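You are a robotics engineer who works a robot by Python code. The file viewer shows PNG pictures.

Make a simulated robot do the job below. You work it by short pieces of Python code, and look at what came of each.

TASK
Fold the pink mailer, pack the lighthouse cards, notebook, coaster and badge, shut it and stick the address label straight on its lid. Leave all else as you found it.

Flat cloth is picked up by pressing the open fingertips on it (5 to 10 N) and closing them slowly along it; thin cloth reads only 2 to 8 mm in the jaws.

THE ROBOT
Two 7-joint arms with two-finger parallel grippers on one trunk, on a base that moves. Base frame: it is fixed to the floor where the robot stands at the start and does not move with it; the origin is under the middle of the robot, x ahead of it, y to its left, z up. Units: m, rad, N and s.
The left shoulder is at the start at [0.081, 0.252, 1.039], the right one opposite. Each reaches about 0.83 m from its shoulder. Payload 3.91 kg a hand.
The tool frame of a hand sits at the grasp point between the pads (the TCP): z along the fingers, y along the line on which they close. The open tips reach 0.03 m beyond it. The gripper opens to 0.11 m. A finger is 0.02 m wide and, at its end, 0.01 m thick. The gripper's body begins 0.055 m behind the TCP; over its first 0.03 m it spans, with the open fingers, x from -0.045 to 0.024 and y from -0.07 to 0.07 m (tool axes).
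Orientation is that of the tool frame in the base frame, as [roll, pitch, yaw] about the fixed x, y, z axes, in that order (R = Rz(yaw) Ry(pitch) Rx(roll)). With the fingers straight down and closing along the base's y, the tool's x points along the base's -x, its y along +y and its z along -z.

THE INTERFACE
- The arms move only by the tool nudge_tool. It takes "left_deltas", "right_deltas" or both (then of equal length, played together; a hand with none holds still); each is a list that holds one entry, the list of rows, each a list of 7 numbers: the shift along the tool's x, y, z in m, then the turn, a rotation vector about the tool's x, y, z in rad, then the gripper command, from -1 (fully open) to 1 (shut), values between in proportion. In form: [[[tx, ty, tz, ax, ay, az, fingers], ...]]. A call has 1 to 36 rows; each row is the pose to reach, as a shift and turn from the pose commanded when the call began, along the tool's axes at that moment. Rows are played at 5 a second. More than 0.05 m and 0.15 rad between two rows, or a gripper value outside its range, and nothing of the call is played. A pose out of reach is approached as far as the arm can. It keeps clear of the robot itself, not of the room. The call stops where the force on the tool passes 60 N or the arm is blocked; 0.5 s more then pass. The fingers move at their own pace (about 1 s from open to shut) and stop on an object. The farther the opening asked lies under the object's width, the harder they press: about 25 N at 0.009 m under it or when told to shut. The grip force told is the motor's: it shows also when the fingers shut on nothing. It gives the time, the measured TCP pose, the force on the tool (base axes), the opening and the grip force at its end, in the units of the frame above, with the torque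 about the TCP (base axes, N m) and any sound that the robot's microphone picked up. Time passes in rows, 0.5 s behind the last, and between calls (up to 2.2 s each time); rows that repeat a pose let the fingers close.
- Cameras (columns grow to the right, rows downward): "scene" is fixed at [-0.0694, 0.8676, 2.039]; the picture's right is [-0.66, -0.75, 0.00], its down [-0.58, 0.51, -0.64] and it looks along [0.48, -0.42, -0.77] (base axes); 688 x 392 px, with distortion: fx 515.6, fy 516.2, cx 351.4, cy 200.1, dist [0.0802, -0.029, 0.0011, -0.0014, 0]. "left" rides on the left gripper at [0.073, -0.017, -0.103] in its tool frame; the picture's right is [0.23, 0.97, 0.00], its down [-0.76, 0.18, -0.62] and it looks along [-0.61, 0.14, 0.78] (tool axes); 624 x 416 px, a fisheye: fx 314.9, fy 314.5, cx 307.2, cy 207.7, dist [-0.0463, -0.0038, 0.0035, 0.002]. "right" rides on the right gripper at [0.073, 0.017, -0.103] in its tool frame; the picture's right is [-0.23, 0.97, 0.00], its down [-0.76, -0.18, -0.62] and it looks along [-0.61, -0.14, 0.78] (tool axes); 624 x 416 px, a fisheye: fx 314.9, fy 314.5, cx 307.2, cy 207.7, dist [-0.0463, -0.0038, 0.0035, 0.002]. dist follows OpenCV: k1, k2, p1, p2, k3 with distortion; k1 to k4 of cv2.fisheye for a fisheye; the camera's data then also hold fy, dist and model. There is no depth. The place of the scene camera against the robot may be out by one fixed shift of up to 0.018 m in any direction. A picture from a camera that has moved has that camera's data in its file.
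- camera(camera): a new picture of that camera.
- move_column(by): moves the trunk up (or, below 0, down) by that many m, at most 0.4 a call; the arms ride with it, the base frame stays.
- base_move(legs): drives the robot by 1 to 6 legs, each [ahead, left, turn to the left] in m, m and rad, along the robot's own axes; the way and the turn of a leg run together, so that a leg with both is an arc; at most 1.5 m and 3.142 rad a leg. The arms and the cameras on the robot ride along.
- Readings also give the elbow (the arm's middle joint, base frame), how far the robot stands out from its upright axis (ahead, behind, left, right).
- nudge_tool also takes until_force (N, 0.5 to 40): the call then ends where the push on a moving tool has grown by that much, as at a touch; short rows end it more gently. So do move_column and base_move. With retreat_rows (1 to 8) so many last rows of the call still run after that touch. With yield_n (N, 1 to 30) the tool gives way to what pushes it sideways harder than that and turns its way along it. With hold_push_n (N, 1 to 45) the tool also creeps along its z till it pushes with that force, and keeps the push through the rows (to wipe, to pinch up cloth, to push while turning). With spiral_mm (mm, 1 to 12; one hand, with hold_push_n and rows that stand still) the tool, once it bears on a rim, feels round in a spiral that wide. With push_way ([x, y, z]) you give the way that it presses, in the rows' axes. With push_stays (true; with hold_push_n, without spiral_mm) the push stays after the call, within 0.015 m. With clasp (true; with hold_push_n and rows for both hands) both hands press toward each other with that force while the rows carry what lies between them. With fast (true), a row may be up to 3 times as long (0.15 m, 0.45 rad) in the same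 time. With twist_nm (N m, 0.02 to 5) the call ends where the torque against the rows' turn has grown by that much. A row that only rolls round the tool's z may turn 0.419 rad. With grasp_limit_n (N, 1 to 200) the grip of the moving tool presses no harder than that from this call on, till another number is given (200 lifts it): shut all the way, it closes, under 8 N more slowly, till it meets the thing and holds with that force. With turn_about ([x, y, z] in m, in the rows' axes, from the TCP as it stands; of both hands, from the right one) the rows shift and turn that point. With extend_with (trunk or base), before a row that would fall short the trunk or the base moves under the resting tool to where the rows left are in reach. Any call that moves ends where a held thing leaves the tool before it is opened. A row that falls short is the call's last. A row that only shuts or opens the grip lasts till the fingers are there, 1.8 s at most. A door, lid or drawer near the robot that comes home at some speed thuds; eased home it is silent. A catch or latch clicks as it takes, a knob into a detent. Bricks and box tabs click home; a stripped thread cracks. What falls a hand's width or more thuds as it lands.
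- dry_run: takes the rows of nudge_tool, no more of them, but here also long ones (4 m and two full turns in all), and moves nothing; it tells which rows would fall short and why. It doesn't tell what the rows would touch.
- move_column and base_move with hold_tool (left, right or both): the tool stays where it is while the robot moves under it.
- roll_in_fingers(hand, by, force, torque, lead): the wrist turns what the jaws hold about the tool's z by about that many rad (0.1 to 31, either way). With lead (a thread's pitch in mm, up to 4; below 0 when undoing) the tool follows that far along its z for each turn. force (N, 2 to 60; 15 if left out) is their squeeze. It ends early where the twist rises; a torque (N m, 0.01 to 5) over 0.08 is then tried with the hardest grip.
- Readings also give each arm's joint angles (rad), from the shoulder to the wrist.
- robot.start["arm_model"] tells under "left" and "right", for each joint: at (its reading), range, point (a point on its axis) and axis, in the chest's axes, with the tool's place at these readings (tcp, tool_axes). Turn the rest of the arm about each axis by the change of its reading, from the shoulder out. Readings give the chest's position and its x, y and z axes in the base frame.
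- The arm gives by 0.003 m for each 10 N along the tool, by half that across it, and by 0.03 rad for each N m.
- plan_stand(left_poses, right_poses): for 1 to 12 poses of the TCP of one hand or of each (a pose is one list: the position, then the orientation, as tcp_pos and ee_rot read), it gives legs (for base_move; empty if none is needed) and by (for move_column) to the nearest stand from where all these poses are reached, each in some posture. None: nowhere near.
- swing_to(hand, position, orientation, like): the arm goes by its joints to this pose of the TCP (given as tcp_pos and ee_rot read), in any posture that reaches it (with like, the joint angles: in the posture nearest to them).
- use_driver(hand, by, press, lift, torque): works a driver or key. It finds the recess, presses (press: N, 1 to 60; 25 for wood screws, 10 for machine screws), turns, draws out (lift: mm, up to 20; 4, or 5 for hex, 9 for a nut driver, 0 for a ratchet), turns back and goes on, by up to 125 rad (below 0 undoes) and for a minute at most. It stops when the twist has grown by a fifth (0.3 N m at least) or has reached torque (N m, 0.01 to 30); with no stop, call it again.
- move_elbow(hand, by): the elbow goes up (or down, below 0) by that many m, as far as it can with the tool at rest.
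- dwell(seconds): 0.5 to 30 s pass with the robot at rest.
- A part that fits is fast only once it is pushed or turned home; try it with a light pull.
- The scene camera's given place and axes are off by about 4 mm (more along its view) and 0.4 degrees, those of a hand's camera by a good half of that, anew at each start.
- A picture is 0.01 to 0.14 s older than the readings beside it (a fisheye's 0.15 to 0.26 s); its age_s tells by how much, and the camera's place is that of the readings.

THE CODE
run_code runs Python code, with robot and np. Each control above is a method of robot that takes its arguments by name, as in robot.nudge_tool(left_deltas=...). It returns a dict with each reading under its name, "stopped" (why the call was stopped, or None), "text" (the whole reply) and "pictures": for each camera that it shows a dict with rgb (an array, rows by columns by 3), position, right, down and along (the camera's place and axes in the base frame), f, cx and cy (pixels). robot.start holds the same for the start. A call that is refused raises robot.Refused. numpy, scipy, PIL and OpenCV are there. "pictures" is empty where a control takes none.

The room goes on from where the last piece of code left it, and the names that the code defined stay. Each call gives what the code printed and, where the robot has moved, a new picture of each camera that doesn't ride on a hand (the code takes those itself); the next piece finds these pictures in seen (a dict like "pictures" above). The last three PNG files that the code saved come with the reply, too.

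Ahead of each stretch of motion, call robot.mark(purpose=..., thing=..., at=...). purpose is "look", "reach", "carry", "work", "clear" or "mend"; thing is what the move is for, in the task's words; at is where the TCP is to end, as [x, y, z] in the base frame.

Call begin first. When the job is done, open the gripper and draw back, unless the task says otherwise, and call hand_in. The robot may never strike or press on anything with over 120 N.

Request:
begin()

```text
The code runs in /workdir/runs/start0.
time_s: 0.0
left_tcp_pos: [0.3421, 0.3191, 1.0558]
left_ee_rot: [-3.141, 0.001, -3.142]
left_contact_force: [-0.3, 0.0, 0.0]
left_wrist_torque: [0.0, 0.02, 0.0]
left_width: 0.1102
left_gripper_force: 0.0
left_joint angles: [0.48, 2.077, 0.623, 2.217, -0.878, 1.616, -2.288]
left_elbow: [0.1218, 0.5366, 1.2116]
right_tcp_pos: [0.4263, -0.0747, 1.0898]
right_ee_rot: [-3.141, 0.0, -3.14]
right_contact_force: [0.0, -0.4, 0.0]
right_wrist_torque: [0.01, 0.01, -0.01]
right_width: 0.1098
right_gripper_force: 0.0
right_joint angles: [2.438, 0.367, -1.155, 1.749, -1.187, 2.011, -1.616]
right_elbow: [0.3841, -0.348, 1.1369]
trunk travel left (down, up): [-0.3, 0.214]
robot x, y, heading: [-0.0006, 0.0003, -0.003]
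stands out: [0.48, 0.316, 0.614, 0.416]
chest position: [0.0643, 0.0012, 1.0498]
chest axes: [[0.8328, 0.0, -0.5536], [0.0, 1.0, 0.0], [0.5536, 0.0, 0.8328]]
at 0 s; pictures: scene
```

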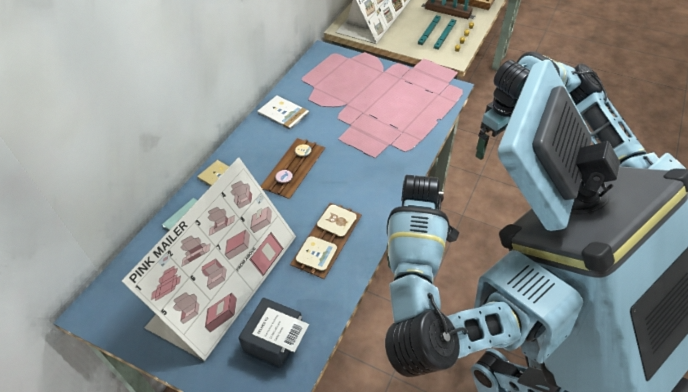

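```python
from PIL import Image
import cv2, json
print(robot.start.keys())
print(robot.start['text'])
print(json.dumps(robot.start['arm_model'],default=str))
def save(img,name,s=2,box=None):
    im=Image.fromarray(np.asarray(img).astype(np.uint8))
    if box: im=im.crop(box)
    im=im.resize((int(im.width*s),int(im.height*s)),Image.LANCZOS); im.save(name)
P={}
for c in ['scene','left','right']:
    r=robot.camera(camera=c); P[c]=r['pictures'][c]
    print({k:v for k,v in P[c].items() if k!='rgb'})
save(P['scene']['rgb'],'scene.png',2.5);save(P['left']['rgb'],'left.png');save(P['right']['rgb'],'right.png')
```

```text
dict_keys(['stopped', 'text', 'time_s', 'left_tcp_pos', 'left_ee_rot', 'left_contact_force', 'left_wrist_torque', 'left_width', 'left_gripper_force', 'left_joint angles', 'left_elbow', 'right_tcp_pos', 'right_ee_rot', 'right_contact_force', 'right_wrist_torque', 'right_width', 'right_gripper_force', 'right_joint angles', 'right_elbow', 'trunk travel left (down, up)', 'robot x, y, heading', 'stands out', 'chest position', 'chest axes', 'pictures', 'arm_model'])
time_s: 0.0
left_tcp_pos: [0.3421, 0.3191, 1.0558]
left_ee_rot: [-3.141, 0.001, -3.142]
left_contact_force: [-0.3, 0.0, 0.0]
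left_wrist_torque: [0.0, 0.02, 0.0]
left_width: 0.1102
left_gripper_force: 0.0
left_joint angles: [0.48, 2.077, 0.623, 2.217, -0.878, 1.616, -2.288]
left_elbow: [0.1218, 0.5366, 1.2116]
right_tcp_pos: [0.4263, -0.0747, 1.0898]
right_ee_rot: [-3.141, 0.0, -3.14]
right_contact_force: [0.0, -0.4, 0.0]
right_wrist_torque: [0.01, 0.01, -0.01]
right_width: 0.1098
right_gripper_force: 0.0
right_joint angles: [2.438, 0.367, -1.155, 1.749, -1.187, 2.011, -1.616]
right_elbow: [0.3841, -0.348, 1.1369]
trunk travel left (down, up): [-0.3, 0.214]
robot x, y, heading: [-0.0006, 0.0003, -0.003]
stands out: [0.48, 0.316, 0.614, 0.416]
chest position: [0.0643, 0.0012, 1.0498]
chest axes: [[0.8328, 0.0, -0.5536], [0.0, 1.0, 0.0], [0.5536, 0.0, 0.8328]]
{"left": {"at": [0.47979, 2.07764, 0.62291, 2.21639, -0.87755, 1.61617, -2.289], "range": [[-1.15192, 2.96706], [-0.40143, 2.56563], [-2.56563, 2.56563], [0.03491, 2.51327], [-2.86234, 2.86234], [-2.00713, 2.00713], [-3.00197, 3.00197]], "point": [[0.02, 0.182, 0.0], [0.02, 0.252, 0.0], [-0.0024, 0.3393, 0.043], [-0.04, 0.5345, 0.1681], [0.0147, 0.4764, 0.2329], [0.1238, 0.3192, 0.3168], [0.1543, 0.3192, 0.271]], "axis": [[0.0, -1.0, 0.0], [0.8871, 0.0, 0.4616], [0.224, -0.8743, -0.4306], [0.8453, 0.3942, -0.3606], [-0.5222, 0.7522, -0.4017], [0.627, 0.658, 0.417], [-0.5537, -0.0001, 0.8327]], "slides": [false, false, false, false, false, false, false], "tcp": [0.229, 0.3192, 0.1586], "tool_axes": [[-0.8327, 0.0, -0.5537], [0.0, 1.0, 0.0001], [0.5537, 0.0001, -0.8327]]}, "right": {"at": [2.43788, 0.36634, -1.15611, 1.74847, -1.187, 2.00992, -1.61635], "range": [[-1.15192, 2.96706], [-0.40143, 2.56563], [-2.56563, 2.56563], [0.03491, 2.51327], [-2.86234, 2.86234], [-2.00713, 2.00713], [-3.00197, 3.00197]], "point": [[0.02, -0.182, 0.0], [0.02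, -0.252, 0.0], [0.0803, -0.2878, 0.0711], [0.2182, -0.3456, 0.2522], [0.2158, -0.2627, 0.313], [0.174, -0.0738, 0.3917], [0.2044, -0.0738, 0.3459]], "axis": [[0.0, -1.0, 0.0], [0.7625, 0.0, -0.647], [0.6041, -0.3582, 0.7119], [-0.7912, -0.3761, 0.4821], [-0.2003, 0.9044, 0.3768], [-0.832, 0.046, -0.5528], [0.5534, -0.0006, -0.8329]], "slides": [false, false, false, false, false, false, false], "tcp": [0.2791, -0.0739, 0.2335], "tool_axes": [[-0.8329, 0.0005, -0.5534], [0.0007, 1.0, -0.0002], [0.5534, -0.0006, -0.8329]]}}
{'position': array([-0.0694,  0.8676,  2.039 ]), 'right': array([-0.6561, -0.7547,  0.    ]), 'down': array([-0.5814,  0.5055, -0.6376]), 'along': array([ 0.4812, -0.4183, -0.7704]), 'f': 515.6, 'cx': 351.4, 'cy': 200.1, 'fy': 516.2, 'dist': array([ 0.0802, -0.029 ,  0.0011, -0.0014,  0.    ]), 'model': 'radial', 'age_s': 0.097}
{'position': array([0.2696, 0.3022, 1.1581]), 'right': array([-2.291e-01,  9.734e-01,  2.000e-04]), 'down': array([0.7614, 0.1791, 0.623 ]), 'along': array([ 0.6064,  0.143 , -0.7822]), 'f': 314.9, 'cx': 307.2, 'cy': 207.7, 'fy': 314.5, 'dist': array([-0.0463, -0.0038,  0.0035,  0.002 ]), 'model': 'fisheye', 'age_s': 0.239}
{'position': array([ 0.353 , -0.0588,  1.1914]), 'right': array([2.272e-01, 9.738e-01, 3.000e-04]), 'down': array([ 0.7611, -0.1777,  0.6238]), 'along': array([ 0.6076, -0.1414, -0.7815]), 'f': 314.9, 'cx': 307.2, 'cy': 207.7, 'fy': 314.5, 'dist': array([-0.0463, -0.0038,  0.0035,  0.002 ]), 'model': 'fisheye', 'age_s': 0.221}
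at 0 s; pictures: scene.png, left.png, right.png
```

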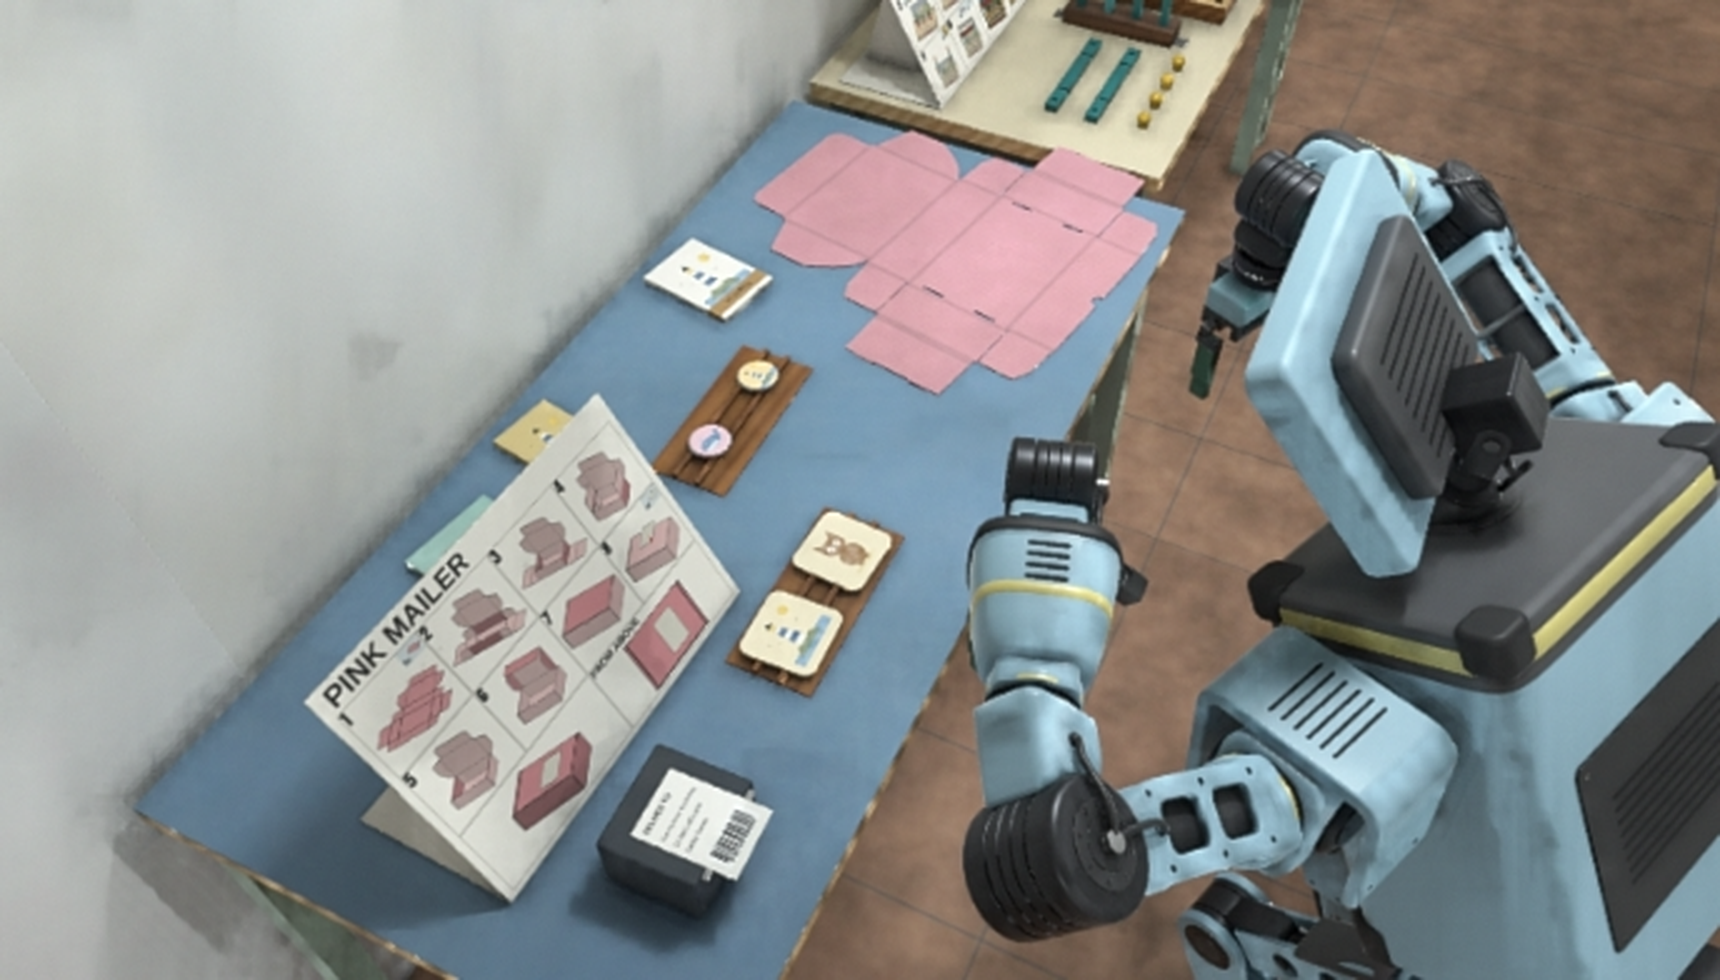

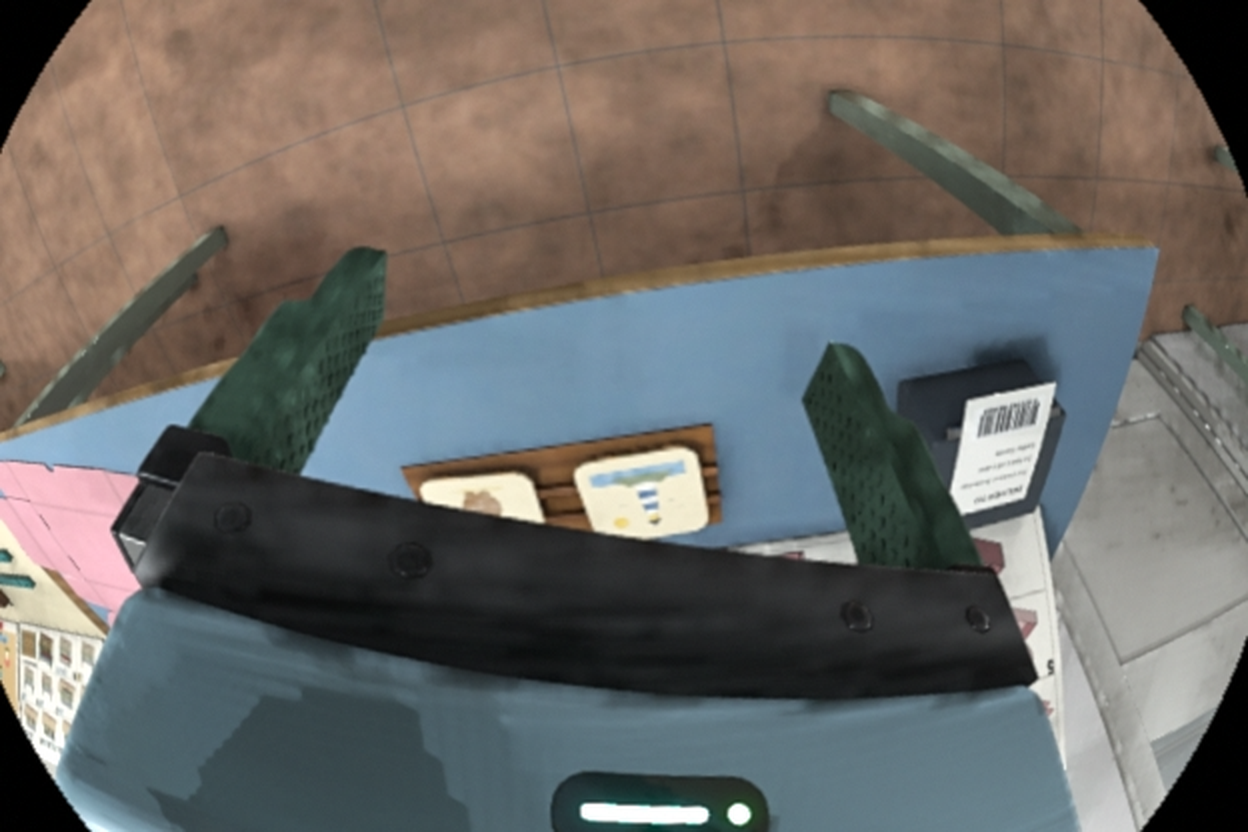

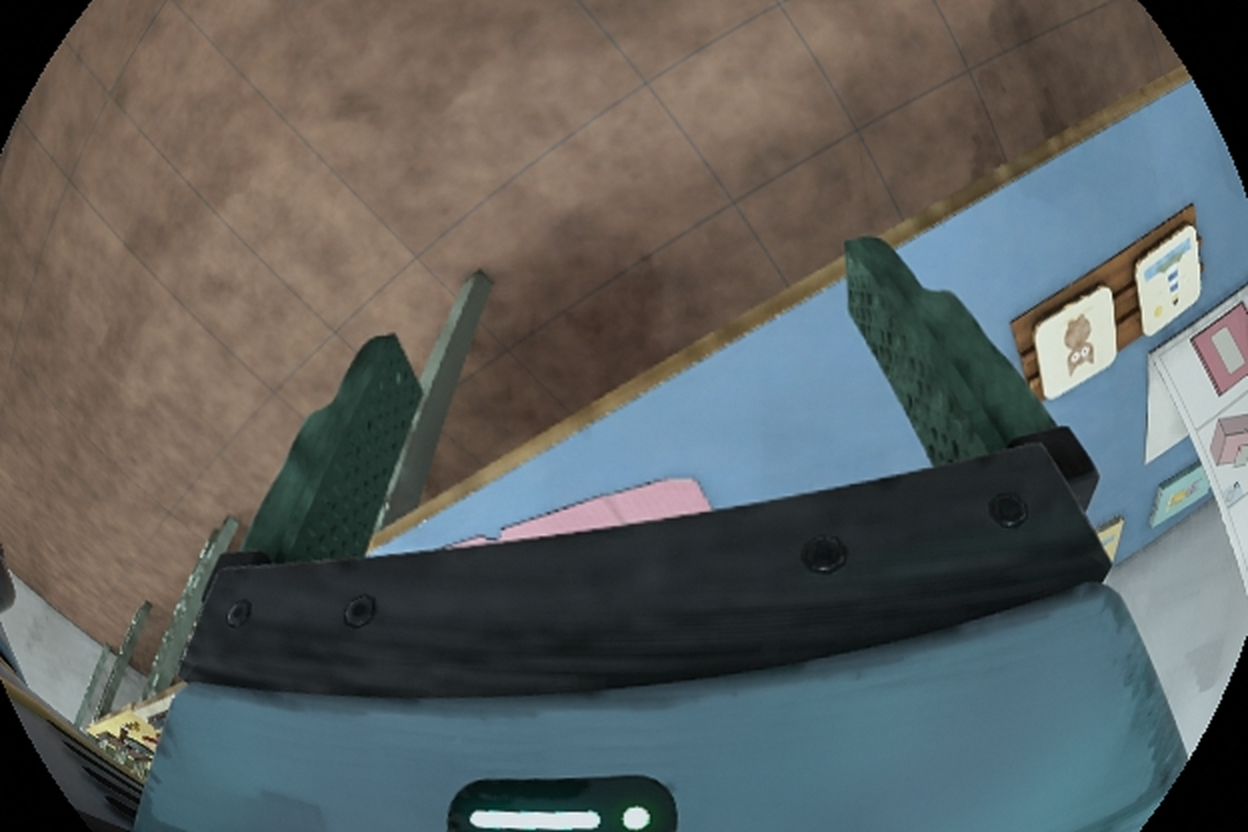

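```python
from scipy.spatial.transform import Rotation as Rot
np.set_printoptions(precision=4,suppress=True,linewidth=160)
def Kof(p): return np.array([[p['f'],0,p['cx']],[0,p['fy'],p['cy']],[0,0,1.]])
def Rof(p):
    M=np.array([p['right'],p['down'],p['along']],float).T
    u,s,vt=np.linalg.svd(M); return u@vt
def ray(p,uv):
    uv=np.array(uv,float).reshape(-1,1,2)
    if p['model']=='fisheye':
        x=(uv[:,0,0]-p['cx'])/p['f']; y=(uv[:,0,1]-p['cy'])/p['fy']; td=np.hypot(x,y); k=p['dist']; t=td.copy()
        for i in range(30): t=td/(1+k[0]*t**2+k[1]*t**4+k[2]*t**6+k[3]*t**8)
        d=np.c_[np.sin(t)*x/np.maximum(td,1e-9),np.sin(t)*y/np.maximum(td,1e-9),np.cos(t)]
    else:
        n=cv2.undistortPoints(uv,Kof(p),np.array(p['dist'],float)).reshape(-1,2); d=np.c_[n,np.ones(len(n))]
    d=d@Rof(p).T; return d/np.linalg.norm(d,axis=1)[:,None]
def proj(p,X):
    X=np.array(X,float).reshape(-1,3); c=(X-p['position'])@Rof(p)
    if p['model']=='fisheye':
        r=np.hypot(c[:,0],c[:,1]); t=np.arctan2(r,c[:,2]); k=p['dist']; td=t*(1+k[0]*t**2+k[1]*t**4+k[2]*t**6+k[3]*t**8)
        return np.c_[p['cx']+p['f']*td*c[:,0]/np.maximum(r,1e-9),p['cy']+p['fy']*td*c[:,1]/np.maximum(r,1e-9)]
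    x=c[:,0]/c[:,2];y=c[:,1]/c[:,2];k1,k2,p1,p2,k3=p['dist'];r2=x*x+y*y;g=1+k1*r2+k2*r2**2+k3*r2**3
    return np.c_[p['cx']+p['f']*(x*g+2*p1*x*y+p2*(r2+2*x*x)),p['cy']+p['fy']*(y*g+p1*(r2+2*y*y)+2*p2*x*y)]
def onz(p,uv,z):
    d=ray(p,uv); t=(z-p['position'][2])/d[:,2]; return p['position']+d*t[:,None]
def tri(*obs):
    A=np.zeros((3,3));b=np.zeros(3);L=[]
    for p,uv in obs:
        d=ray(p,uv)[0];M=np.eye(3)-np.outer(d,d);A+=M;b+=M@p['position'];L.append((M,p['position']))
    X=np.linalg.solve(A,b); return X,[round(float(np.linalg.norm(M@(X-o))),4) for M,o in L]
def cam(c,n=1):
    ps=[robot.camera(camera=c)['pictures'][c] for i in range(n)]
    p=dict(ps[-1]); p['rgb']=np.mean([q['rgb'].astype(float) for q in ps],0); return p
def U(x,y,s,ox=0,oy=0): return ((x+.5)/s-.5+ox,(y+.5)/s-.5+oy)
def warp(p,o,ex,ey,w,h,res):
    # image of plane: col along ex, row along ey
    c,r=np.meshgrid(np.arange(int(w/res))*res,np.arange(int(h/res))*res)
    X=np.array(o)+c.reshape(-1,1)*np.array(ex)+r.reshape(-1,1)*np.array(ey)
    uv=proj(p,X).astype(np.float32)
    return cv2.remap(np.asarray(p['rgb'],np.float32),uv[:,0].reshape(c.shape),uv[:,1].reshape(c.shape),cv2.INTER_CUBIC).clip(0,255).astype(np.uint8)
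S0=cam('scene',8);L0=cam('left',4);R0=cam('right',4)
print(tri((S0,U(810,697,2.5)),(L0,U(713,424,2)),(R0,U(1194,205,2))))
print(tri((S0,U(904,535,2.5)),(L0,U(402,467,2)),(R0,U(1011,322,2))))
print(tri((S0,U(1012,378,2.5)),(R0,U(695,480,2))))
print(tri((S0,U(1098,300,2.5)),(L0,U(50,468,2)),(R0,U(495,539,2))))
print(tri((S0,U(773,811,2.5)),(L0,U(967,400,2))))
print(tri((S0,U(733,880,2.5)),(L0,U(1055,383,2))))
src=np.float32([U(306,702,2.5),U(597,394,2.5),U(740,590,2.5),U(511,902,2.5)]);dst=np.float32([[0,0],[1500,0],[1500,1050],[0,1050]])
H=cv2.getPerspectiveTransform(src,dst)
im=cv2.warpPerspective(S0['rgb'].astype(np.float32),H,(1500,1050),flags=cv2.INTER_LANCZOS4).clip(0,255)
save(im,'card.png',1)
save(S0['rgb'],'blank.png',7,(290,40,480,170))
```

```text
(array([0.535 , 0.4393, 0.8069]), [0.0039, 0.0021, 0.0025])
(array([0.6353, 0.212 , 0.8055]), [0.0049, 0.0013, 0.0038])
(array([ 0.7451, -0.0786,  0.8019]), [0.0028, 0.0028])
(array([ 0.7747, -0.2759,  0.8069]), [0.0019, 0.0009, 0.0014])
(array([0.4272, 0.5708, 0.8757]), [0.0026, 0.0026])
(array([0.3964, 0.641 , 0.8748]), [0.0035, 0.0035])
at 0 s; pictures: card.png, blank.png
```

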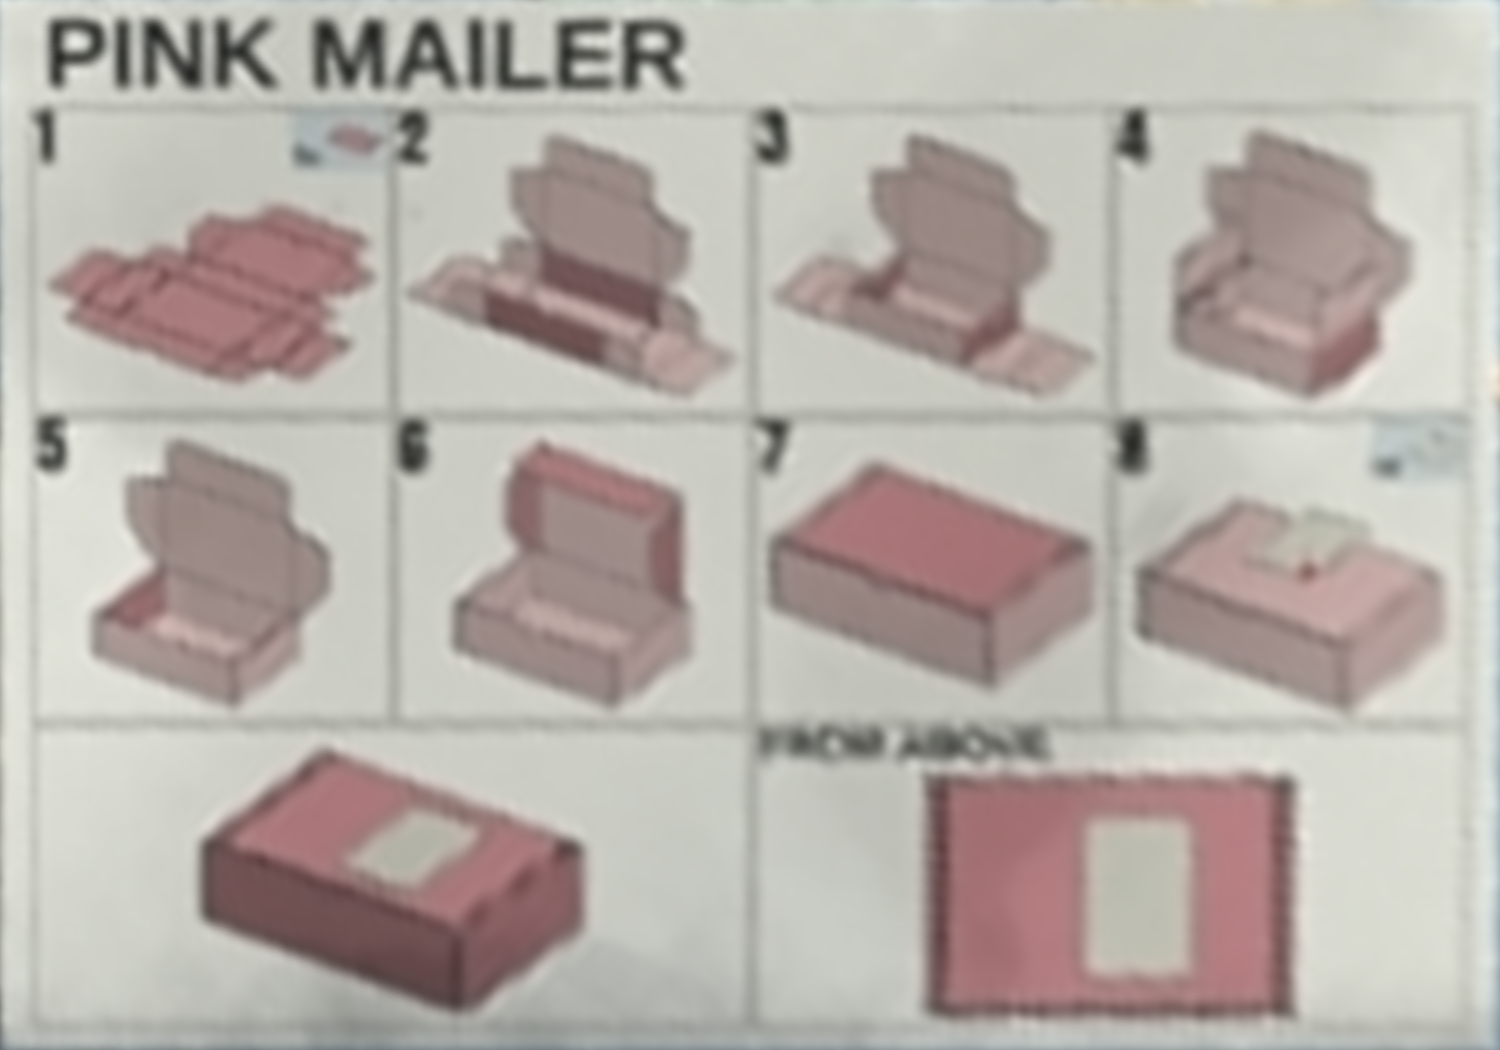

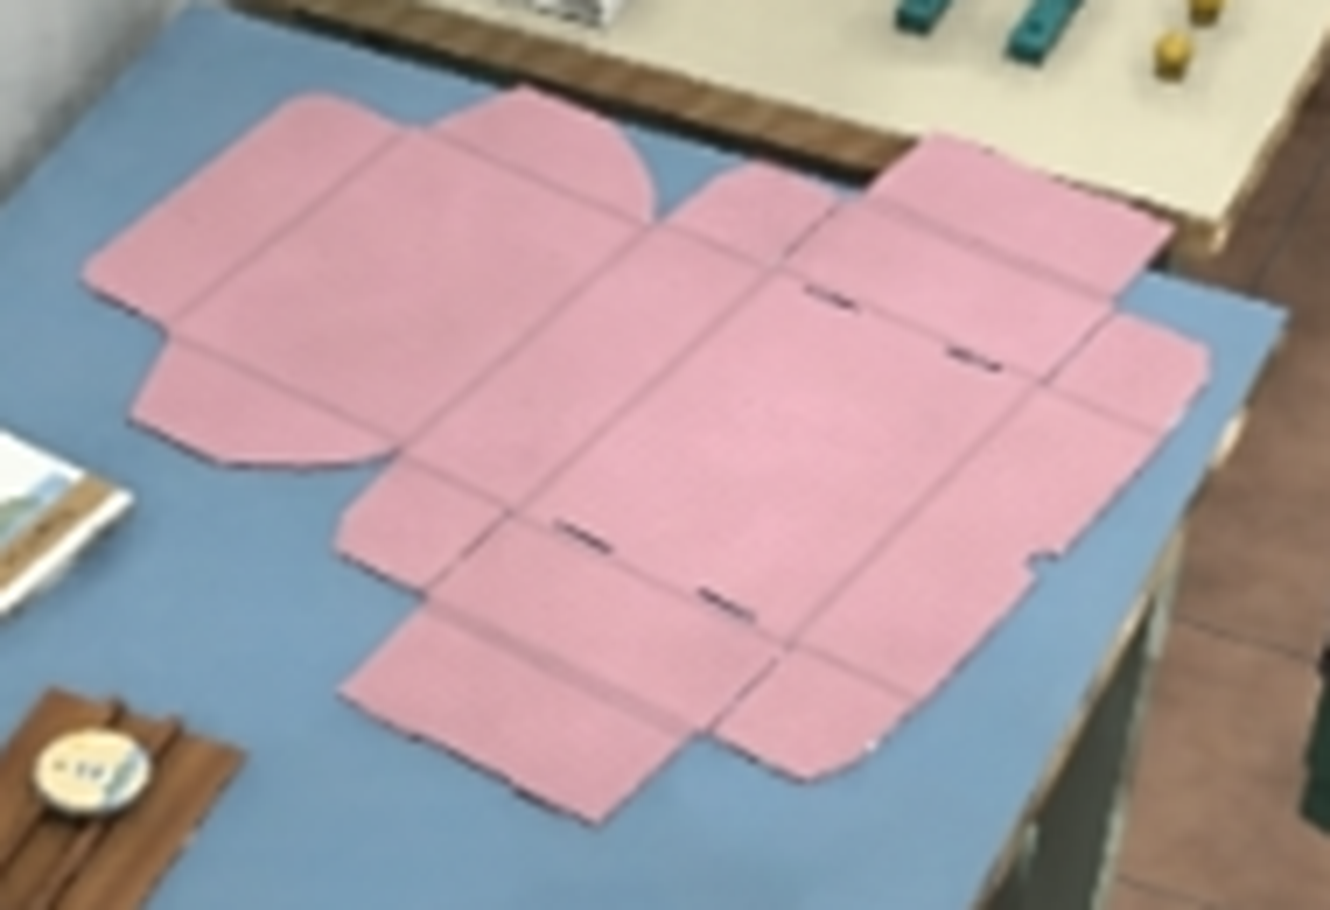

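```python
from PIL import ImageDraw
def topview(p,x0,x1,y0,y1,z,res,name,grid=0.05):
    # up = +x, right = -y
    im=Image.fromarray(warp(p,[x1,y1,z],[0,-1,0],[-1,0,0],y1-y0,x1-x0,res)); d=ImageDraw.Draw(im,'RGBA')
    if grid:
        for x in np.arange(np.ceil(x0/grid)*grid,x1,grid):
            r=(x1-x)/res; d.line([0,r,im.width,r],fill=(0,0,0,50)); d.text((2,r),'%.2f'%x,fill=(255,255,0))
        for y in np.arange(np.ceil(y0/grid)*grid,y1,grid):
            c=(y1-y)/res; d.line([c,0,c,im.height],fill=(0,0,0,50)); d.text((c+2,2),'%.2f'%y,fill=(255,255,0))
    im.save(name)
topview(S0,0.25,1.35,-0.7,0.95,0.803,0.001,'top.png',0.1)
topview(S0,0.65,1.3,-0.6,0.15,0.803,0.0005,'top2.png')
```

```text
at 0 s; pictures: top.png, top2.png
```

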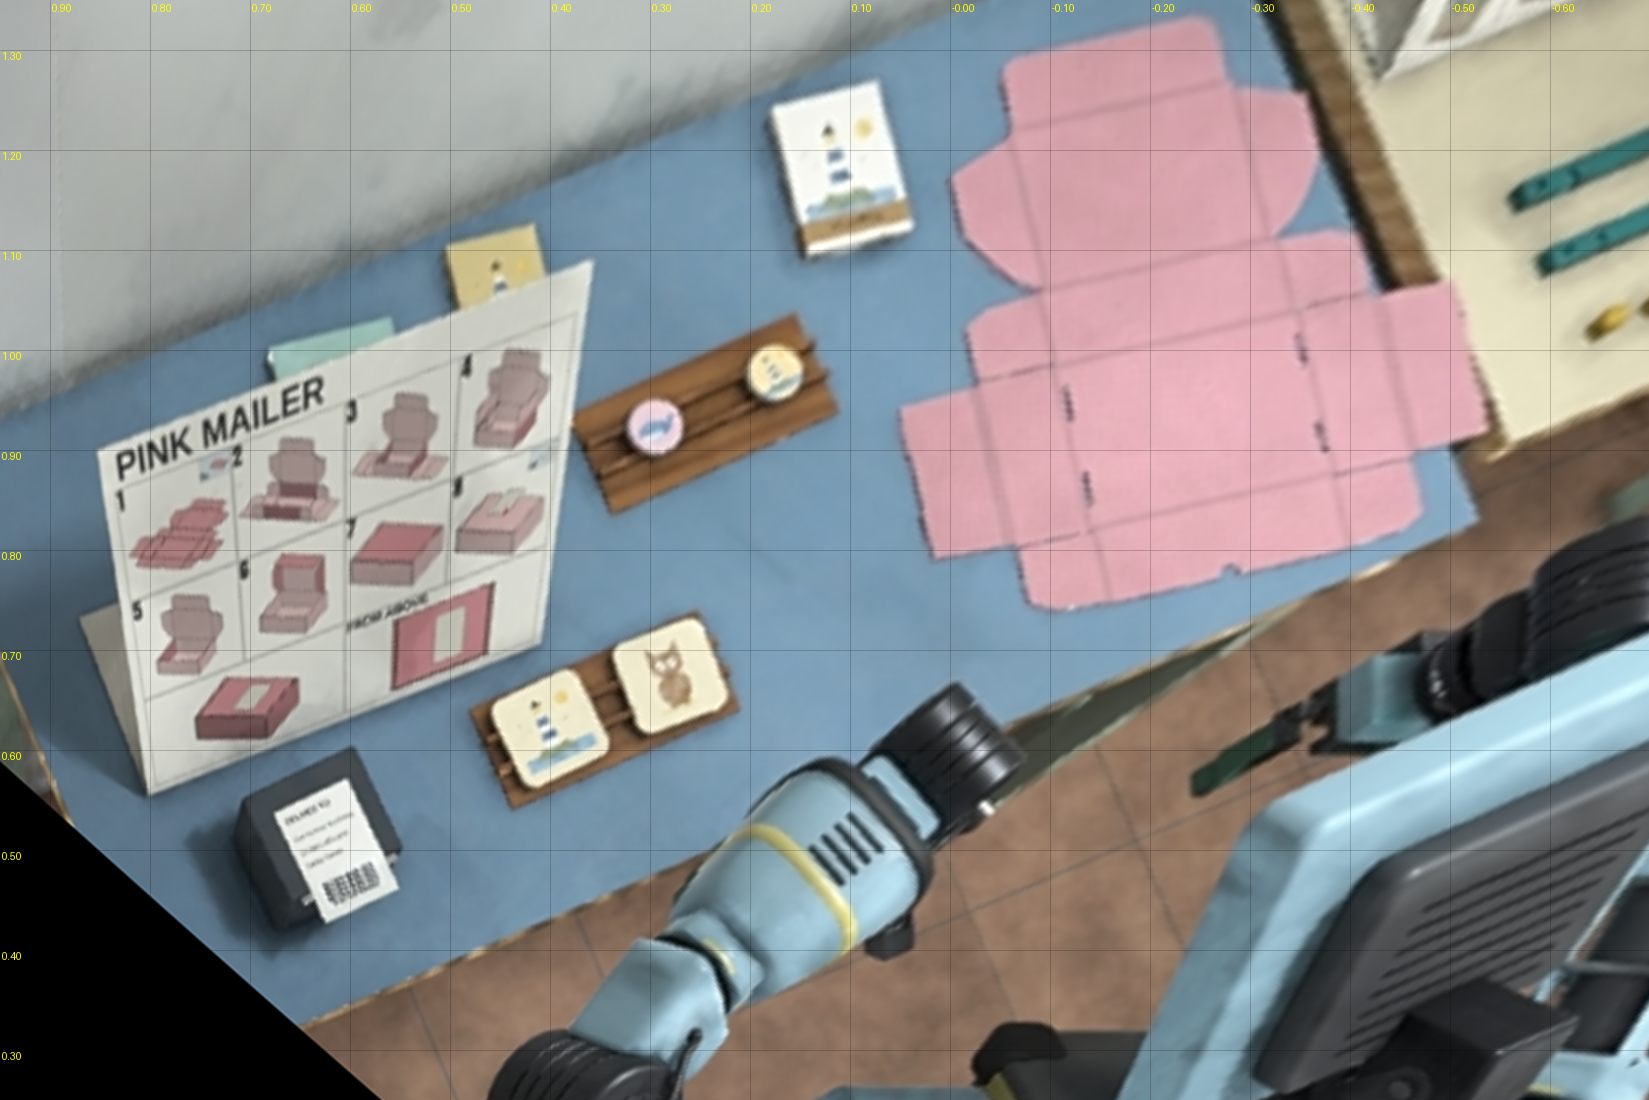

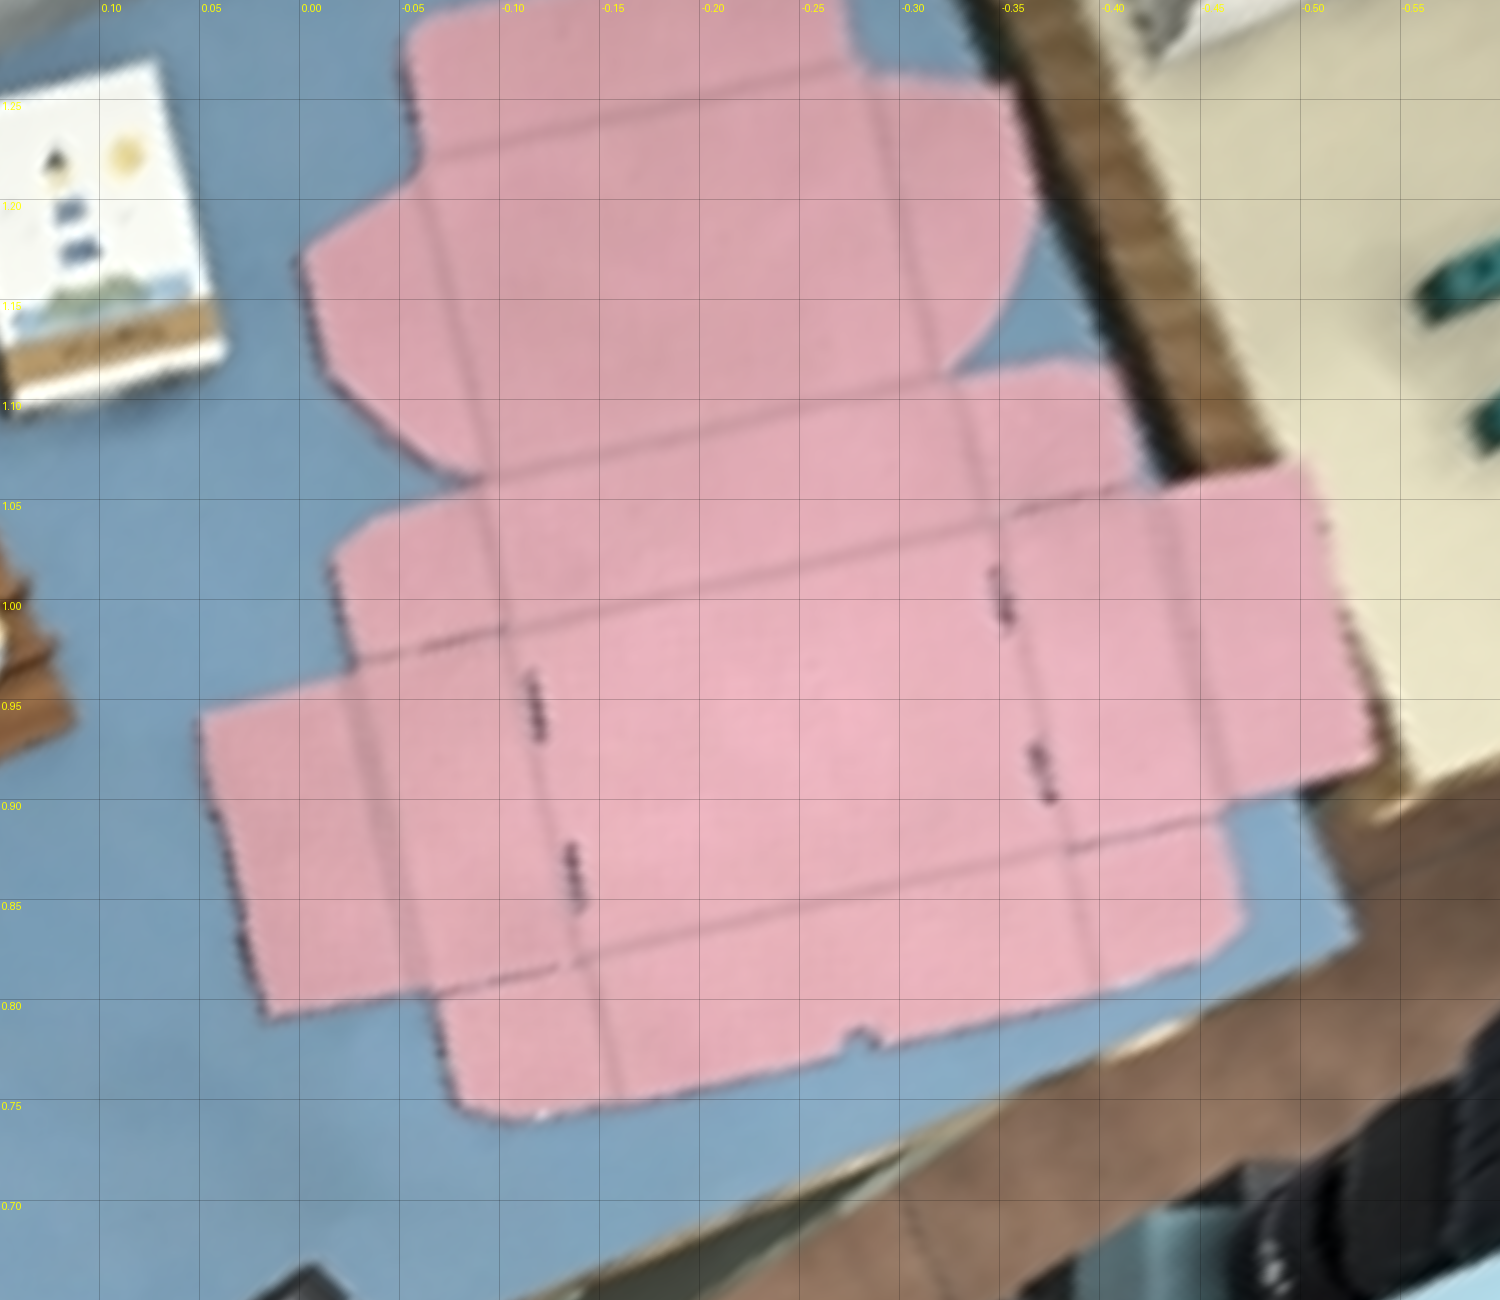

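```python
print(tri((S0,U(1052,108,2.5)),(L0,U(35,582,2))))
print(tri((S0,U(1092,120,2.5)),(L0,U(14,556,2))))
print(tri((S0,U(941,106,2.5)),(L0,U(20,622,2))))
save(L0['rgb'],'a.png',8,(0,215,110,400))
save(S0['rgb'],'b.png',7,(400,80,600,200))
save(L0['rgb'],'c.png',6,(385,160,545,300))
def down(yaw): return [np.pi,0,np.pi+yaw]
for p in ([1.18,0.11,0.835],[1.05,0.45,0.835],[0.93,-0.24,0.835]):
    print(robot.plan_stand(left_poses=[p+down(0.3)]))
print(robot.dry_run(left_deltas=[[[-0.2,-0.1,0.22,0,0,0,-1],[-0.3,-0.1,0.22,0,0,0,-1],[-0.35,-0.1,0.22,0,0,0,-1],[-0.4,-0.1,0.22,0,0,0,-1],[-0.5,-0.1,0.22,0,0,0,-1]]]))
```

```text
(array([ 1.1493, -0.5612,  0.8054]), [0.0056, 0.0056])
(array([ 1.0864, -0.5875,  0.803 ]), [0.0072, 0.0072])
(array([ 1.082 , -0.3629,  0.9297]), [0.0814, 0.0814])
{'stopped': None, 'text': 'legs: [[0.525, -0.225, 0.0], [0.0, 0.0, -0.262]]\nby: 0.0', 'legs': [[0.525, -0.225, 0.0], [0.0, 0.0, -0.262]], 'by': 0.0, 'pictures': {}}
{'stopped': None, 'text': 'legs: [[0.375, 0.075, 0.0], [0.0, 0.0, -0.524]]\nby: 0.0', 'legs': [[0.375, 0.075, 0.0], [0.0, 0.0, -0.524]], 'by': 0.0, 'pictures': {}}
{'stopped': None, 'text': 'legs: [[0.375, -0.3, 0.0]]\nby: 0.0', 'legs': [[0.375, -0.3, 0.0]], 'by': 0.0, 'pictures': {}}
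{'stopped': None, 'text': 'left hand would fall short: row 2, 3, 4, 5 (row 2: joint 2 at its end (1 is at the shoulder); short by 0.025 m and 0.0 rad; no clear posture reaches the last pose from here; it does with the base 0.2 m ahead and 0.0 to the left; with extend_with the robot looks for a place from which the rows are in reach)', 'left hand would fall short': 'row 2, 3, 4, 5 (row 2: joint 2 at its end (1 is at the shoulder); short by 0.025 m and 0.0 rad; no clear posture reaches the last pose from here; it does with the base 0.2 m ahead and 0.0 to the left; with extend_with the robot looks for a place from which the rows are in reach)', 'pictures': {}}
at 0 s; pictures: scene, a.png, b.png, c.png
```

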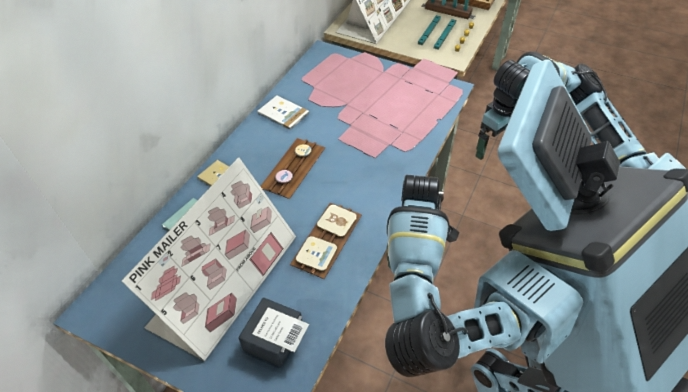

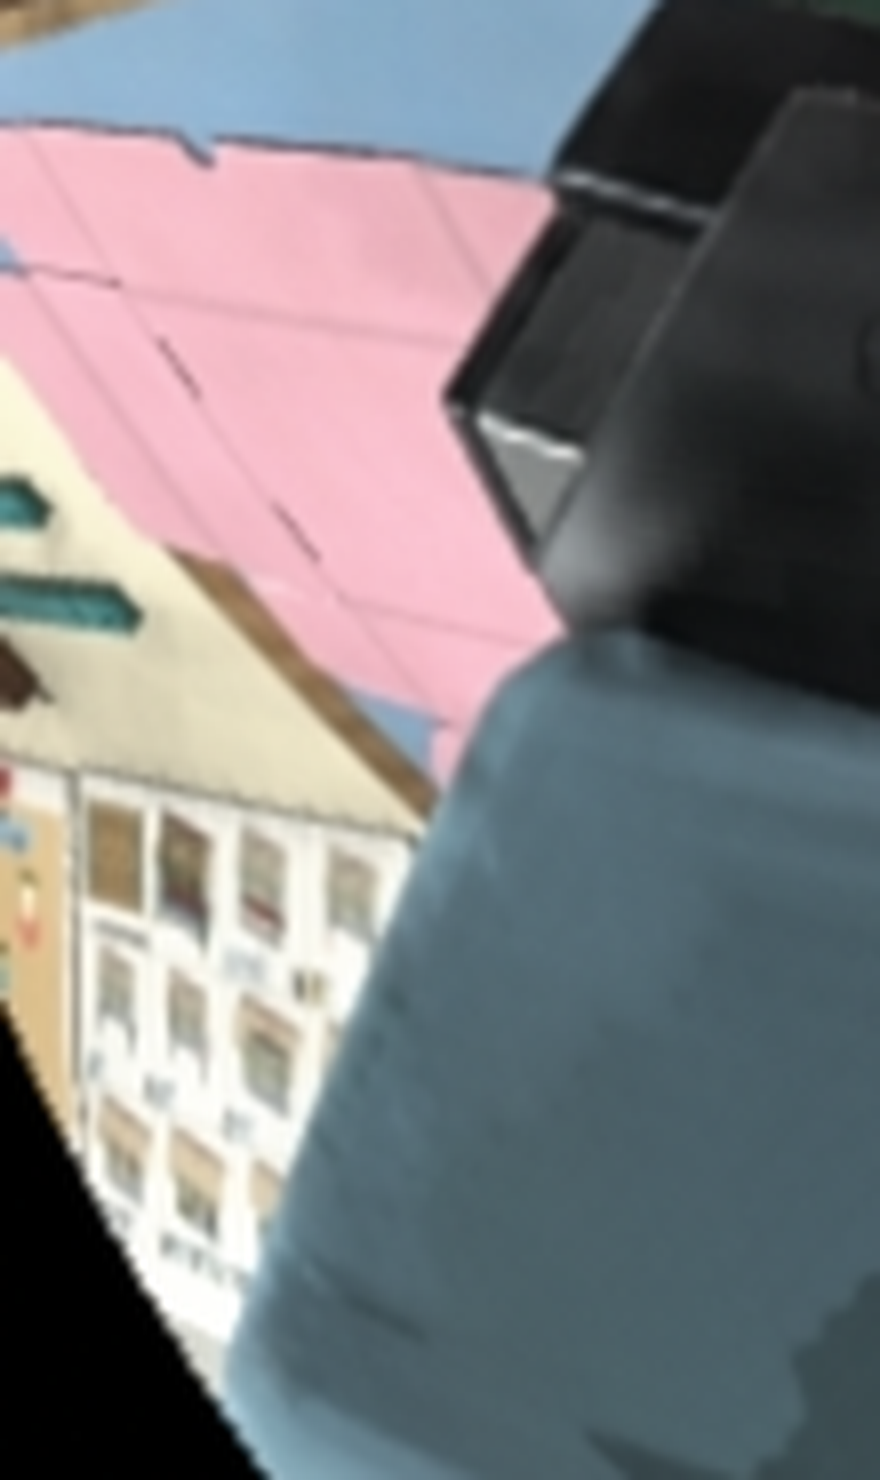

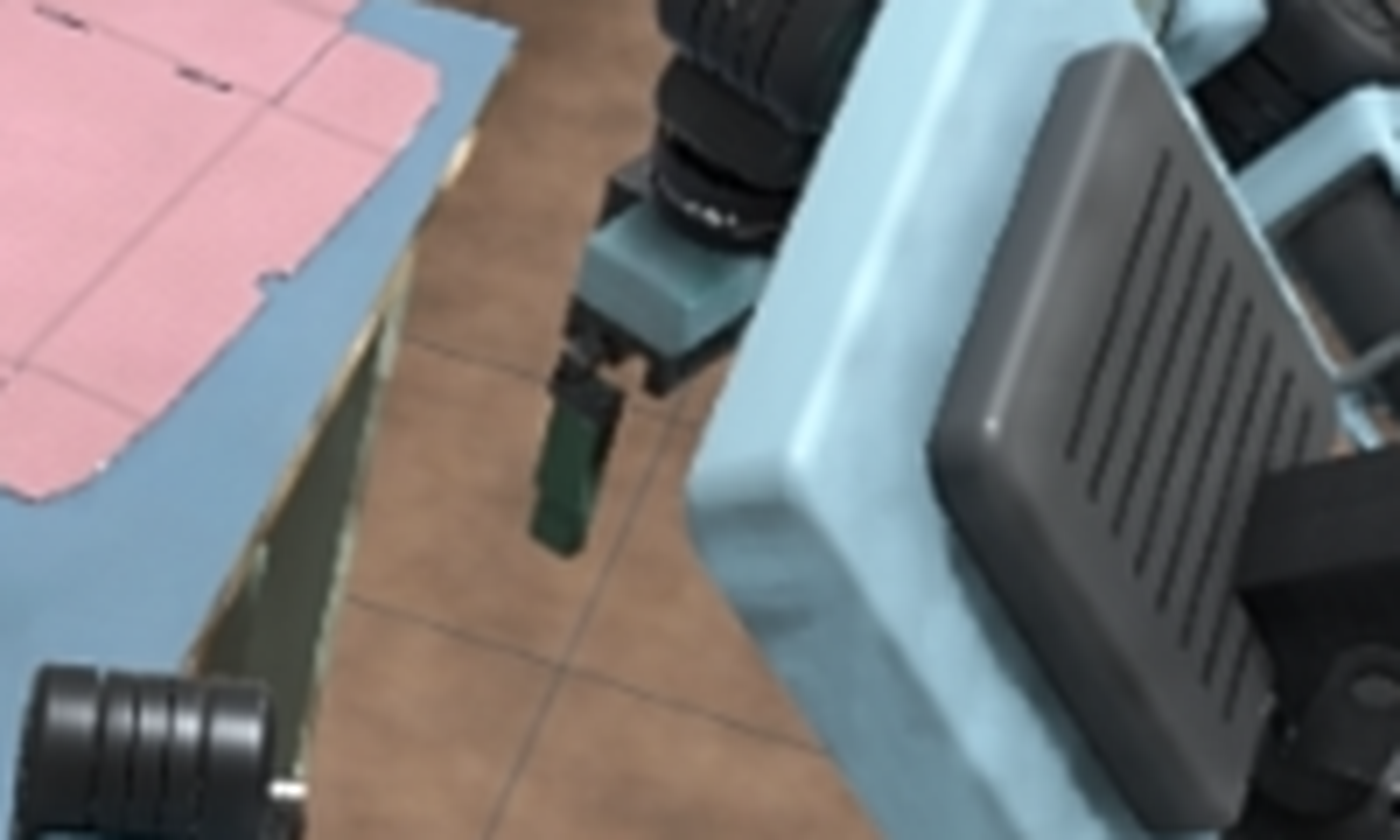

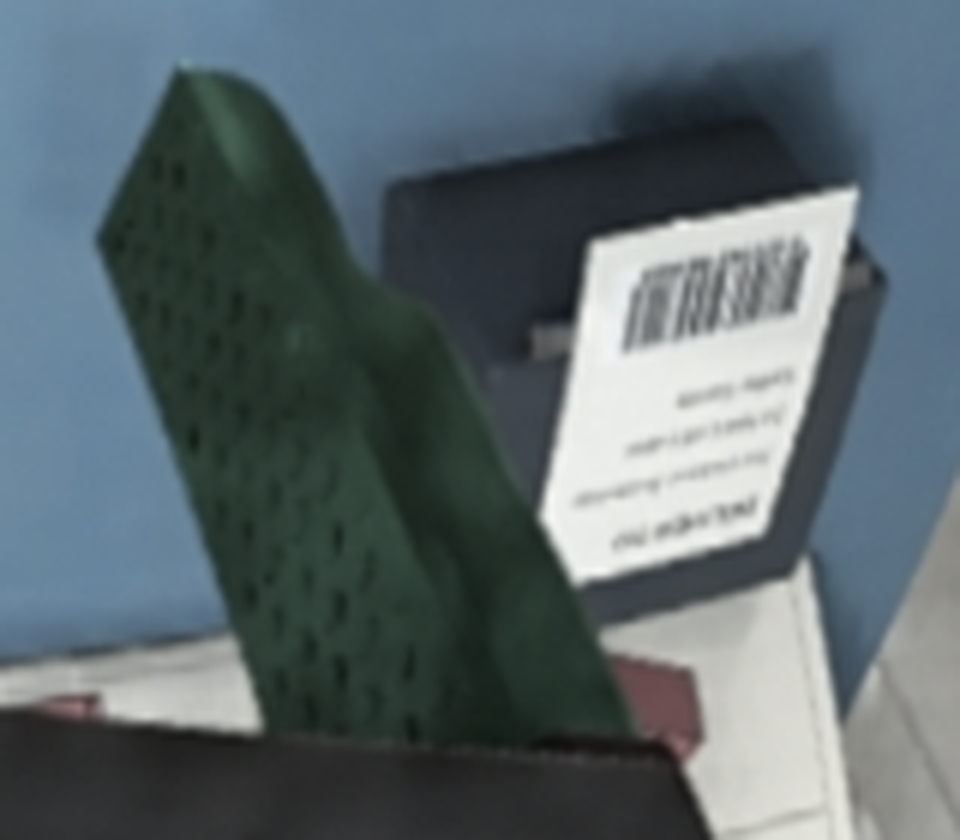

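```python
AM=robot.start['arm_model']
def fk(h,q):
    m=AM[h]; R=np.eye(3); t=np.zeros(3); pts=[];axs=[]
    for i in range(7):
        p=np.array(m['point'][i]);a=np.array(m['axis'][i]);a=a/np.linalg.norm(a)
        pw=R@p+t;aw=R@a;pts.append(pw);axs.append(aw)
        Q=Rot.from_rotvec(aw*(q[i]-m['at'][i])).as_matrix(); R=Q@R; t=Q@(t-pw)+pw
    return R@np.array(m['tcp'])+t, R@np.array(m['tool_axes']).T, np.array(pts),np.array(axs)
st=robot.start
Cp=np.array(st['chest position']);Cr=np.array(st['chest axes']).T
for h in ['left','right']:
    p,R,pts,axs=fk(h,st[h+'_joint angles']); print(Cp+Cr@p,st[h+'_tcp_pos']); print(Cr@R); print(pts@Cr.T+Cp)
def Rz(a): return Rot.from_euler('z',a).as_matrix()
def Rx(a): return Rot.from_euler('x',a).as_matrix()
def Ry(a): return Rot.from_euler('y',a).as_matrix()
rad=np.radians
Bp=np.array([0.929,-0.243,0.803]);Byaw=rad(13.1)
def W(p): return Bp+Rz(Byaw)@np.array(p,float)
def WR(R): return Rz(Byaw)@R
D=np.diag([-1.,1,-1])
def pose(p,R): return list(map(float,p))+list(map(float,Rot.from_matrix(R).as_euler('xyz')))
tn=np.array([np.cos(rad(23.2)),np.sin(rad(23.2))]);tt=np.array([-tn[1],tn[0]])
def uv(p): return np.array([tn@p[:2]-0.555,tt@p[:2]])
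def ask(**k):
    r=robot.plan_stand(**k); print(r['text'].replace('\n',' '), uv(np.array(r['legs'][0])) if r.get('legs') else '')
for X in [0,0.1,0.2,0.3,0.4]:
    ask(left_poses=[pose(W([X,0.15,0.03]),WR(D))],right_poses=[pose(W([X,-0.15,0.03]),WR(D))])
```

```text
[0.3428 0.3204 1.055 ] [0.3421, 0.3191, 1.0558]
[[-1.     -0.0005  0.0006]
 [-0.0006  1.     -0.0001]
 [-0.0006 -0.0001 -1.    ]]
[[0.081  0.1832 1.0387]
 [0.081  0.2532 1.0387]
 [0.0861 0.3405 1.0869]
 [0.124  0.5358 1.2118]
 [0.2054 0.4777 1.2355]
 [0.3426 0.3204 1.245 ]
 [0.3427 0.3204 1.19  ]]
[ 0.4259 -0.0731  1.0901] [0.4263, -0.0747, 1.0898]
[[-1.      0.0007  0.0004]
 [ 0.0008  1.     -0.0007]
 [-0.0004 -0.0007 -1.    ]]
[[ 0.081  -0.1808  1.0387]
 [ 0.081  -0.2508  1.0387]
 [ 0.1705 -0.2867  1.0646]
 [ 0.3856 -0.3446  1.1391]
 [ 0.4172 -0.2618  1.1912]
 [ 0.4258 -0.073   1.28  ]
 [ 0.4258 -0.073   1.225 ]]
legs: [[0.375, -0.15, 0.0]] by: 0.0 [-0.2694 -0.2856]
legs: [[0.525, -0.15, 0.0]] by: 0.0 [-0.1315 -0.3447]
legs: [[0.6, -0.225, 0.0], [0.0, 0.0, 0.262]] by: 0.0 [-0.0922 -0.4432]
legs: [[0.6, -0.225, 0.0], [0.0, 0.0, 0.262]] by: 0.0 [-0.0922 -0.4432]
legs: None by: None
at 0 s; pictures: scene
```

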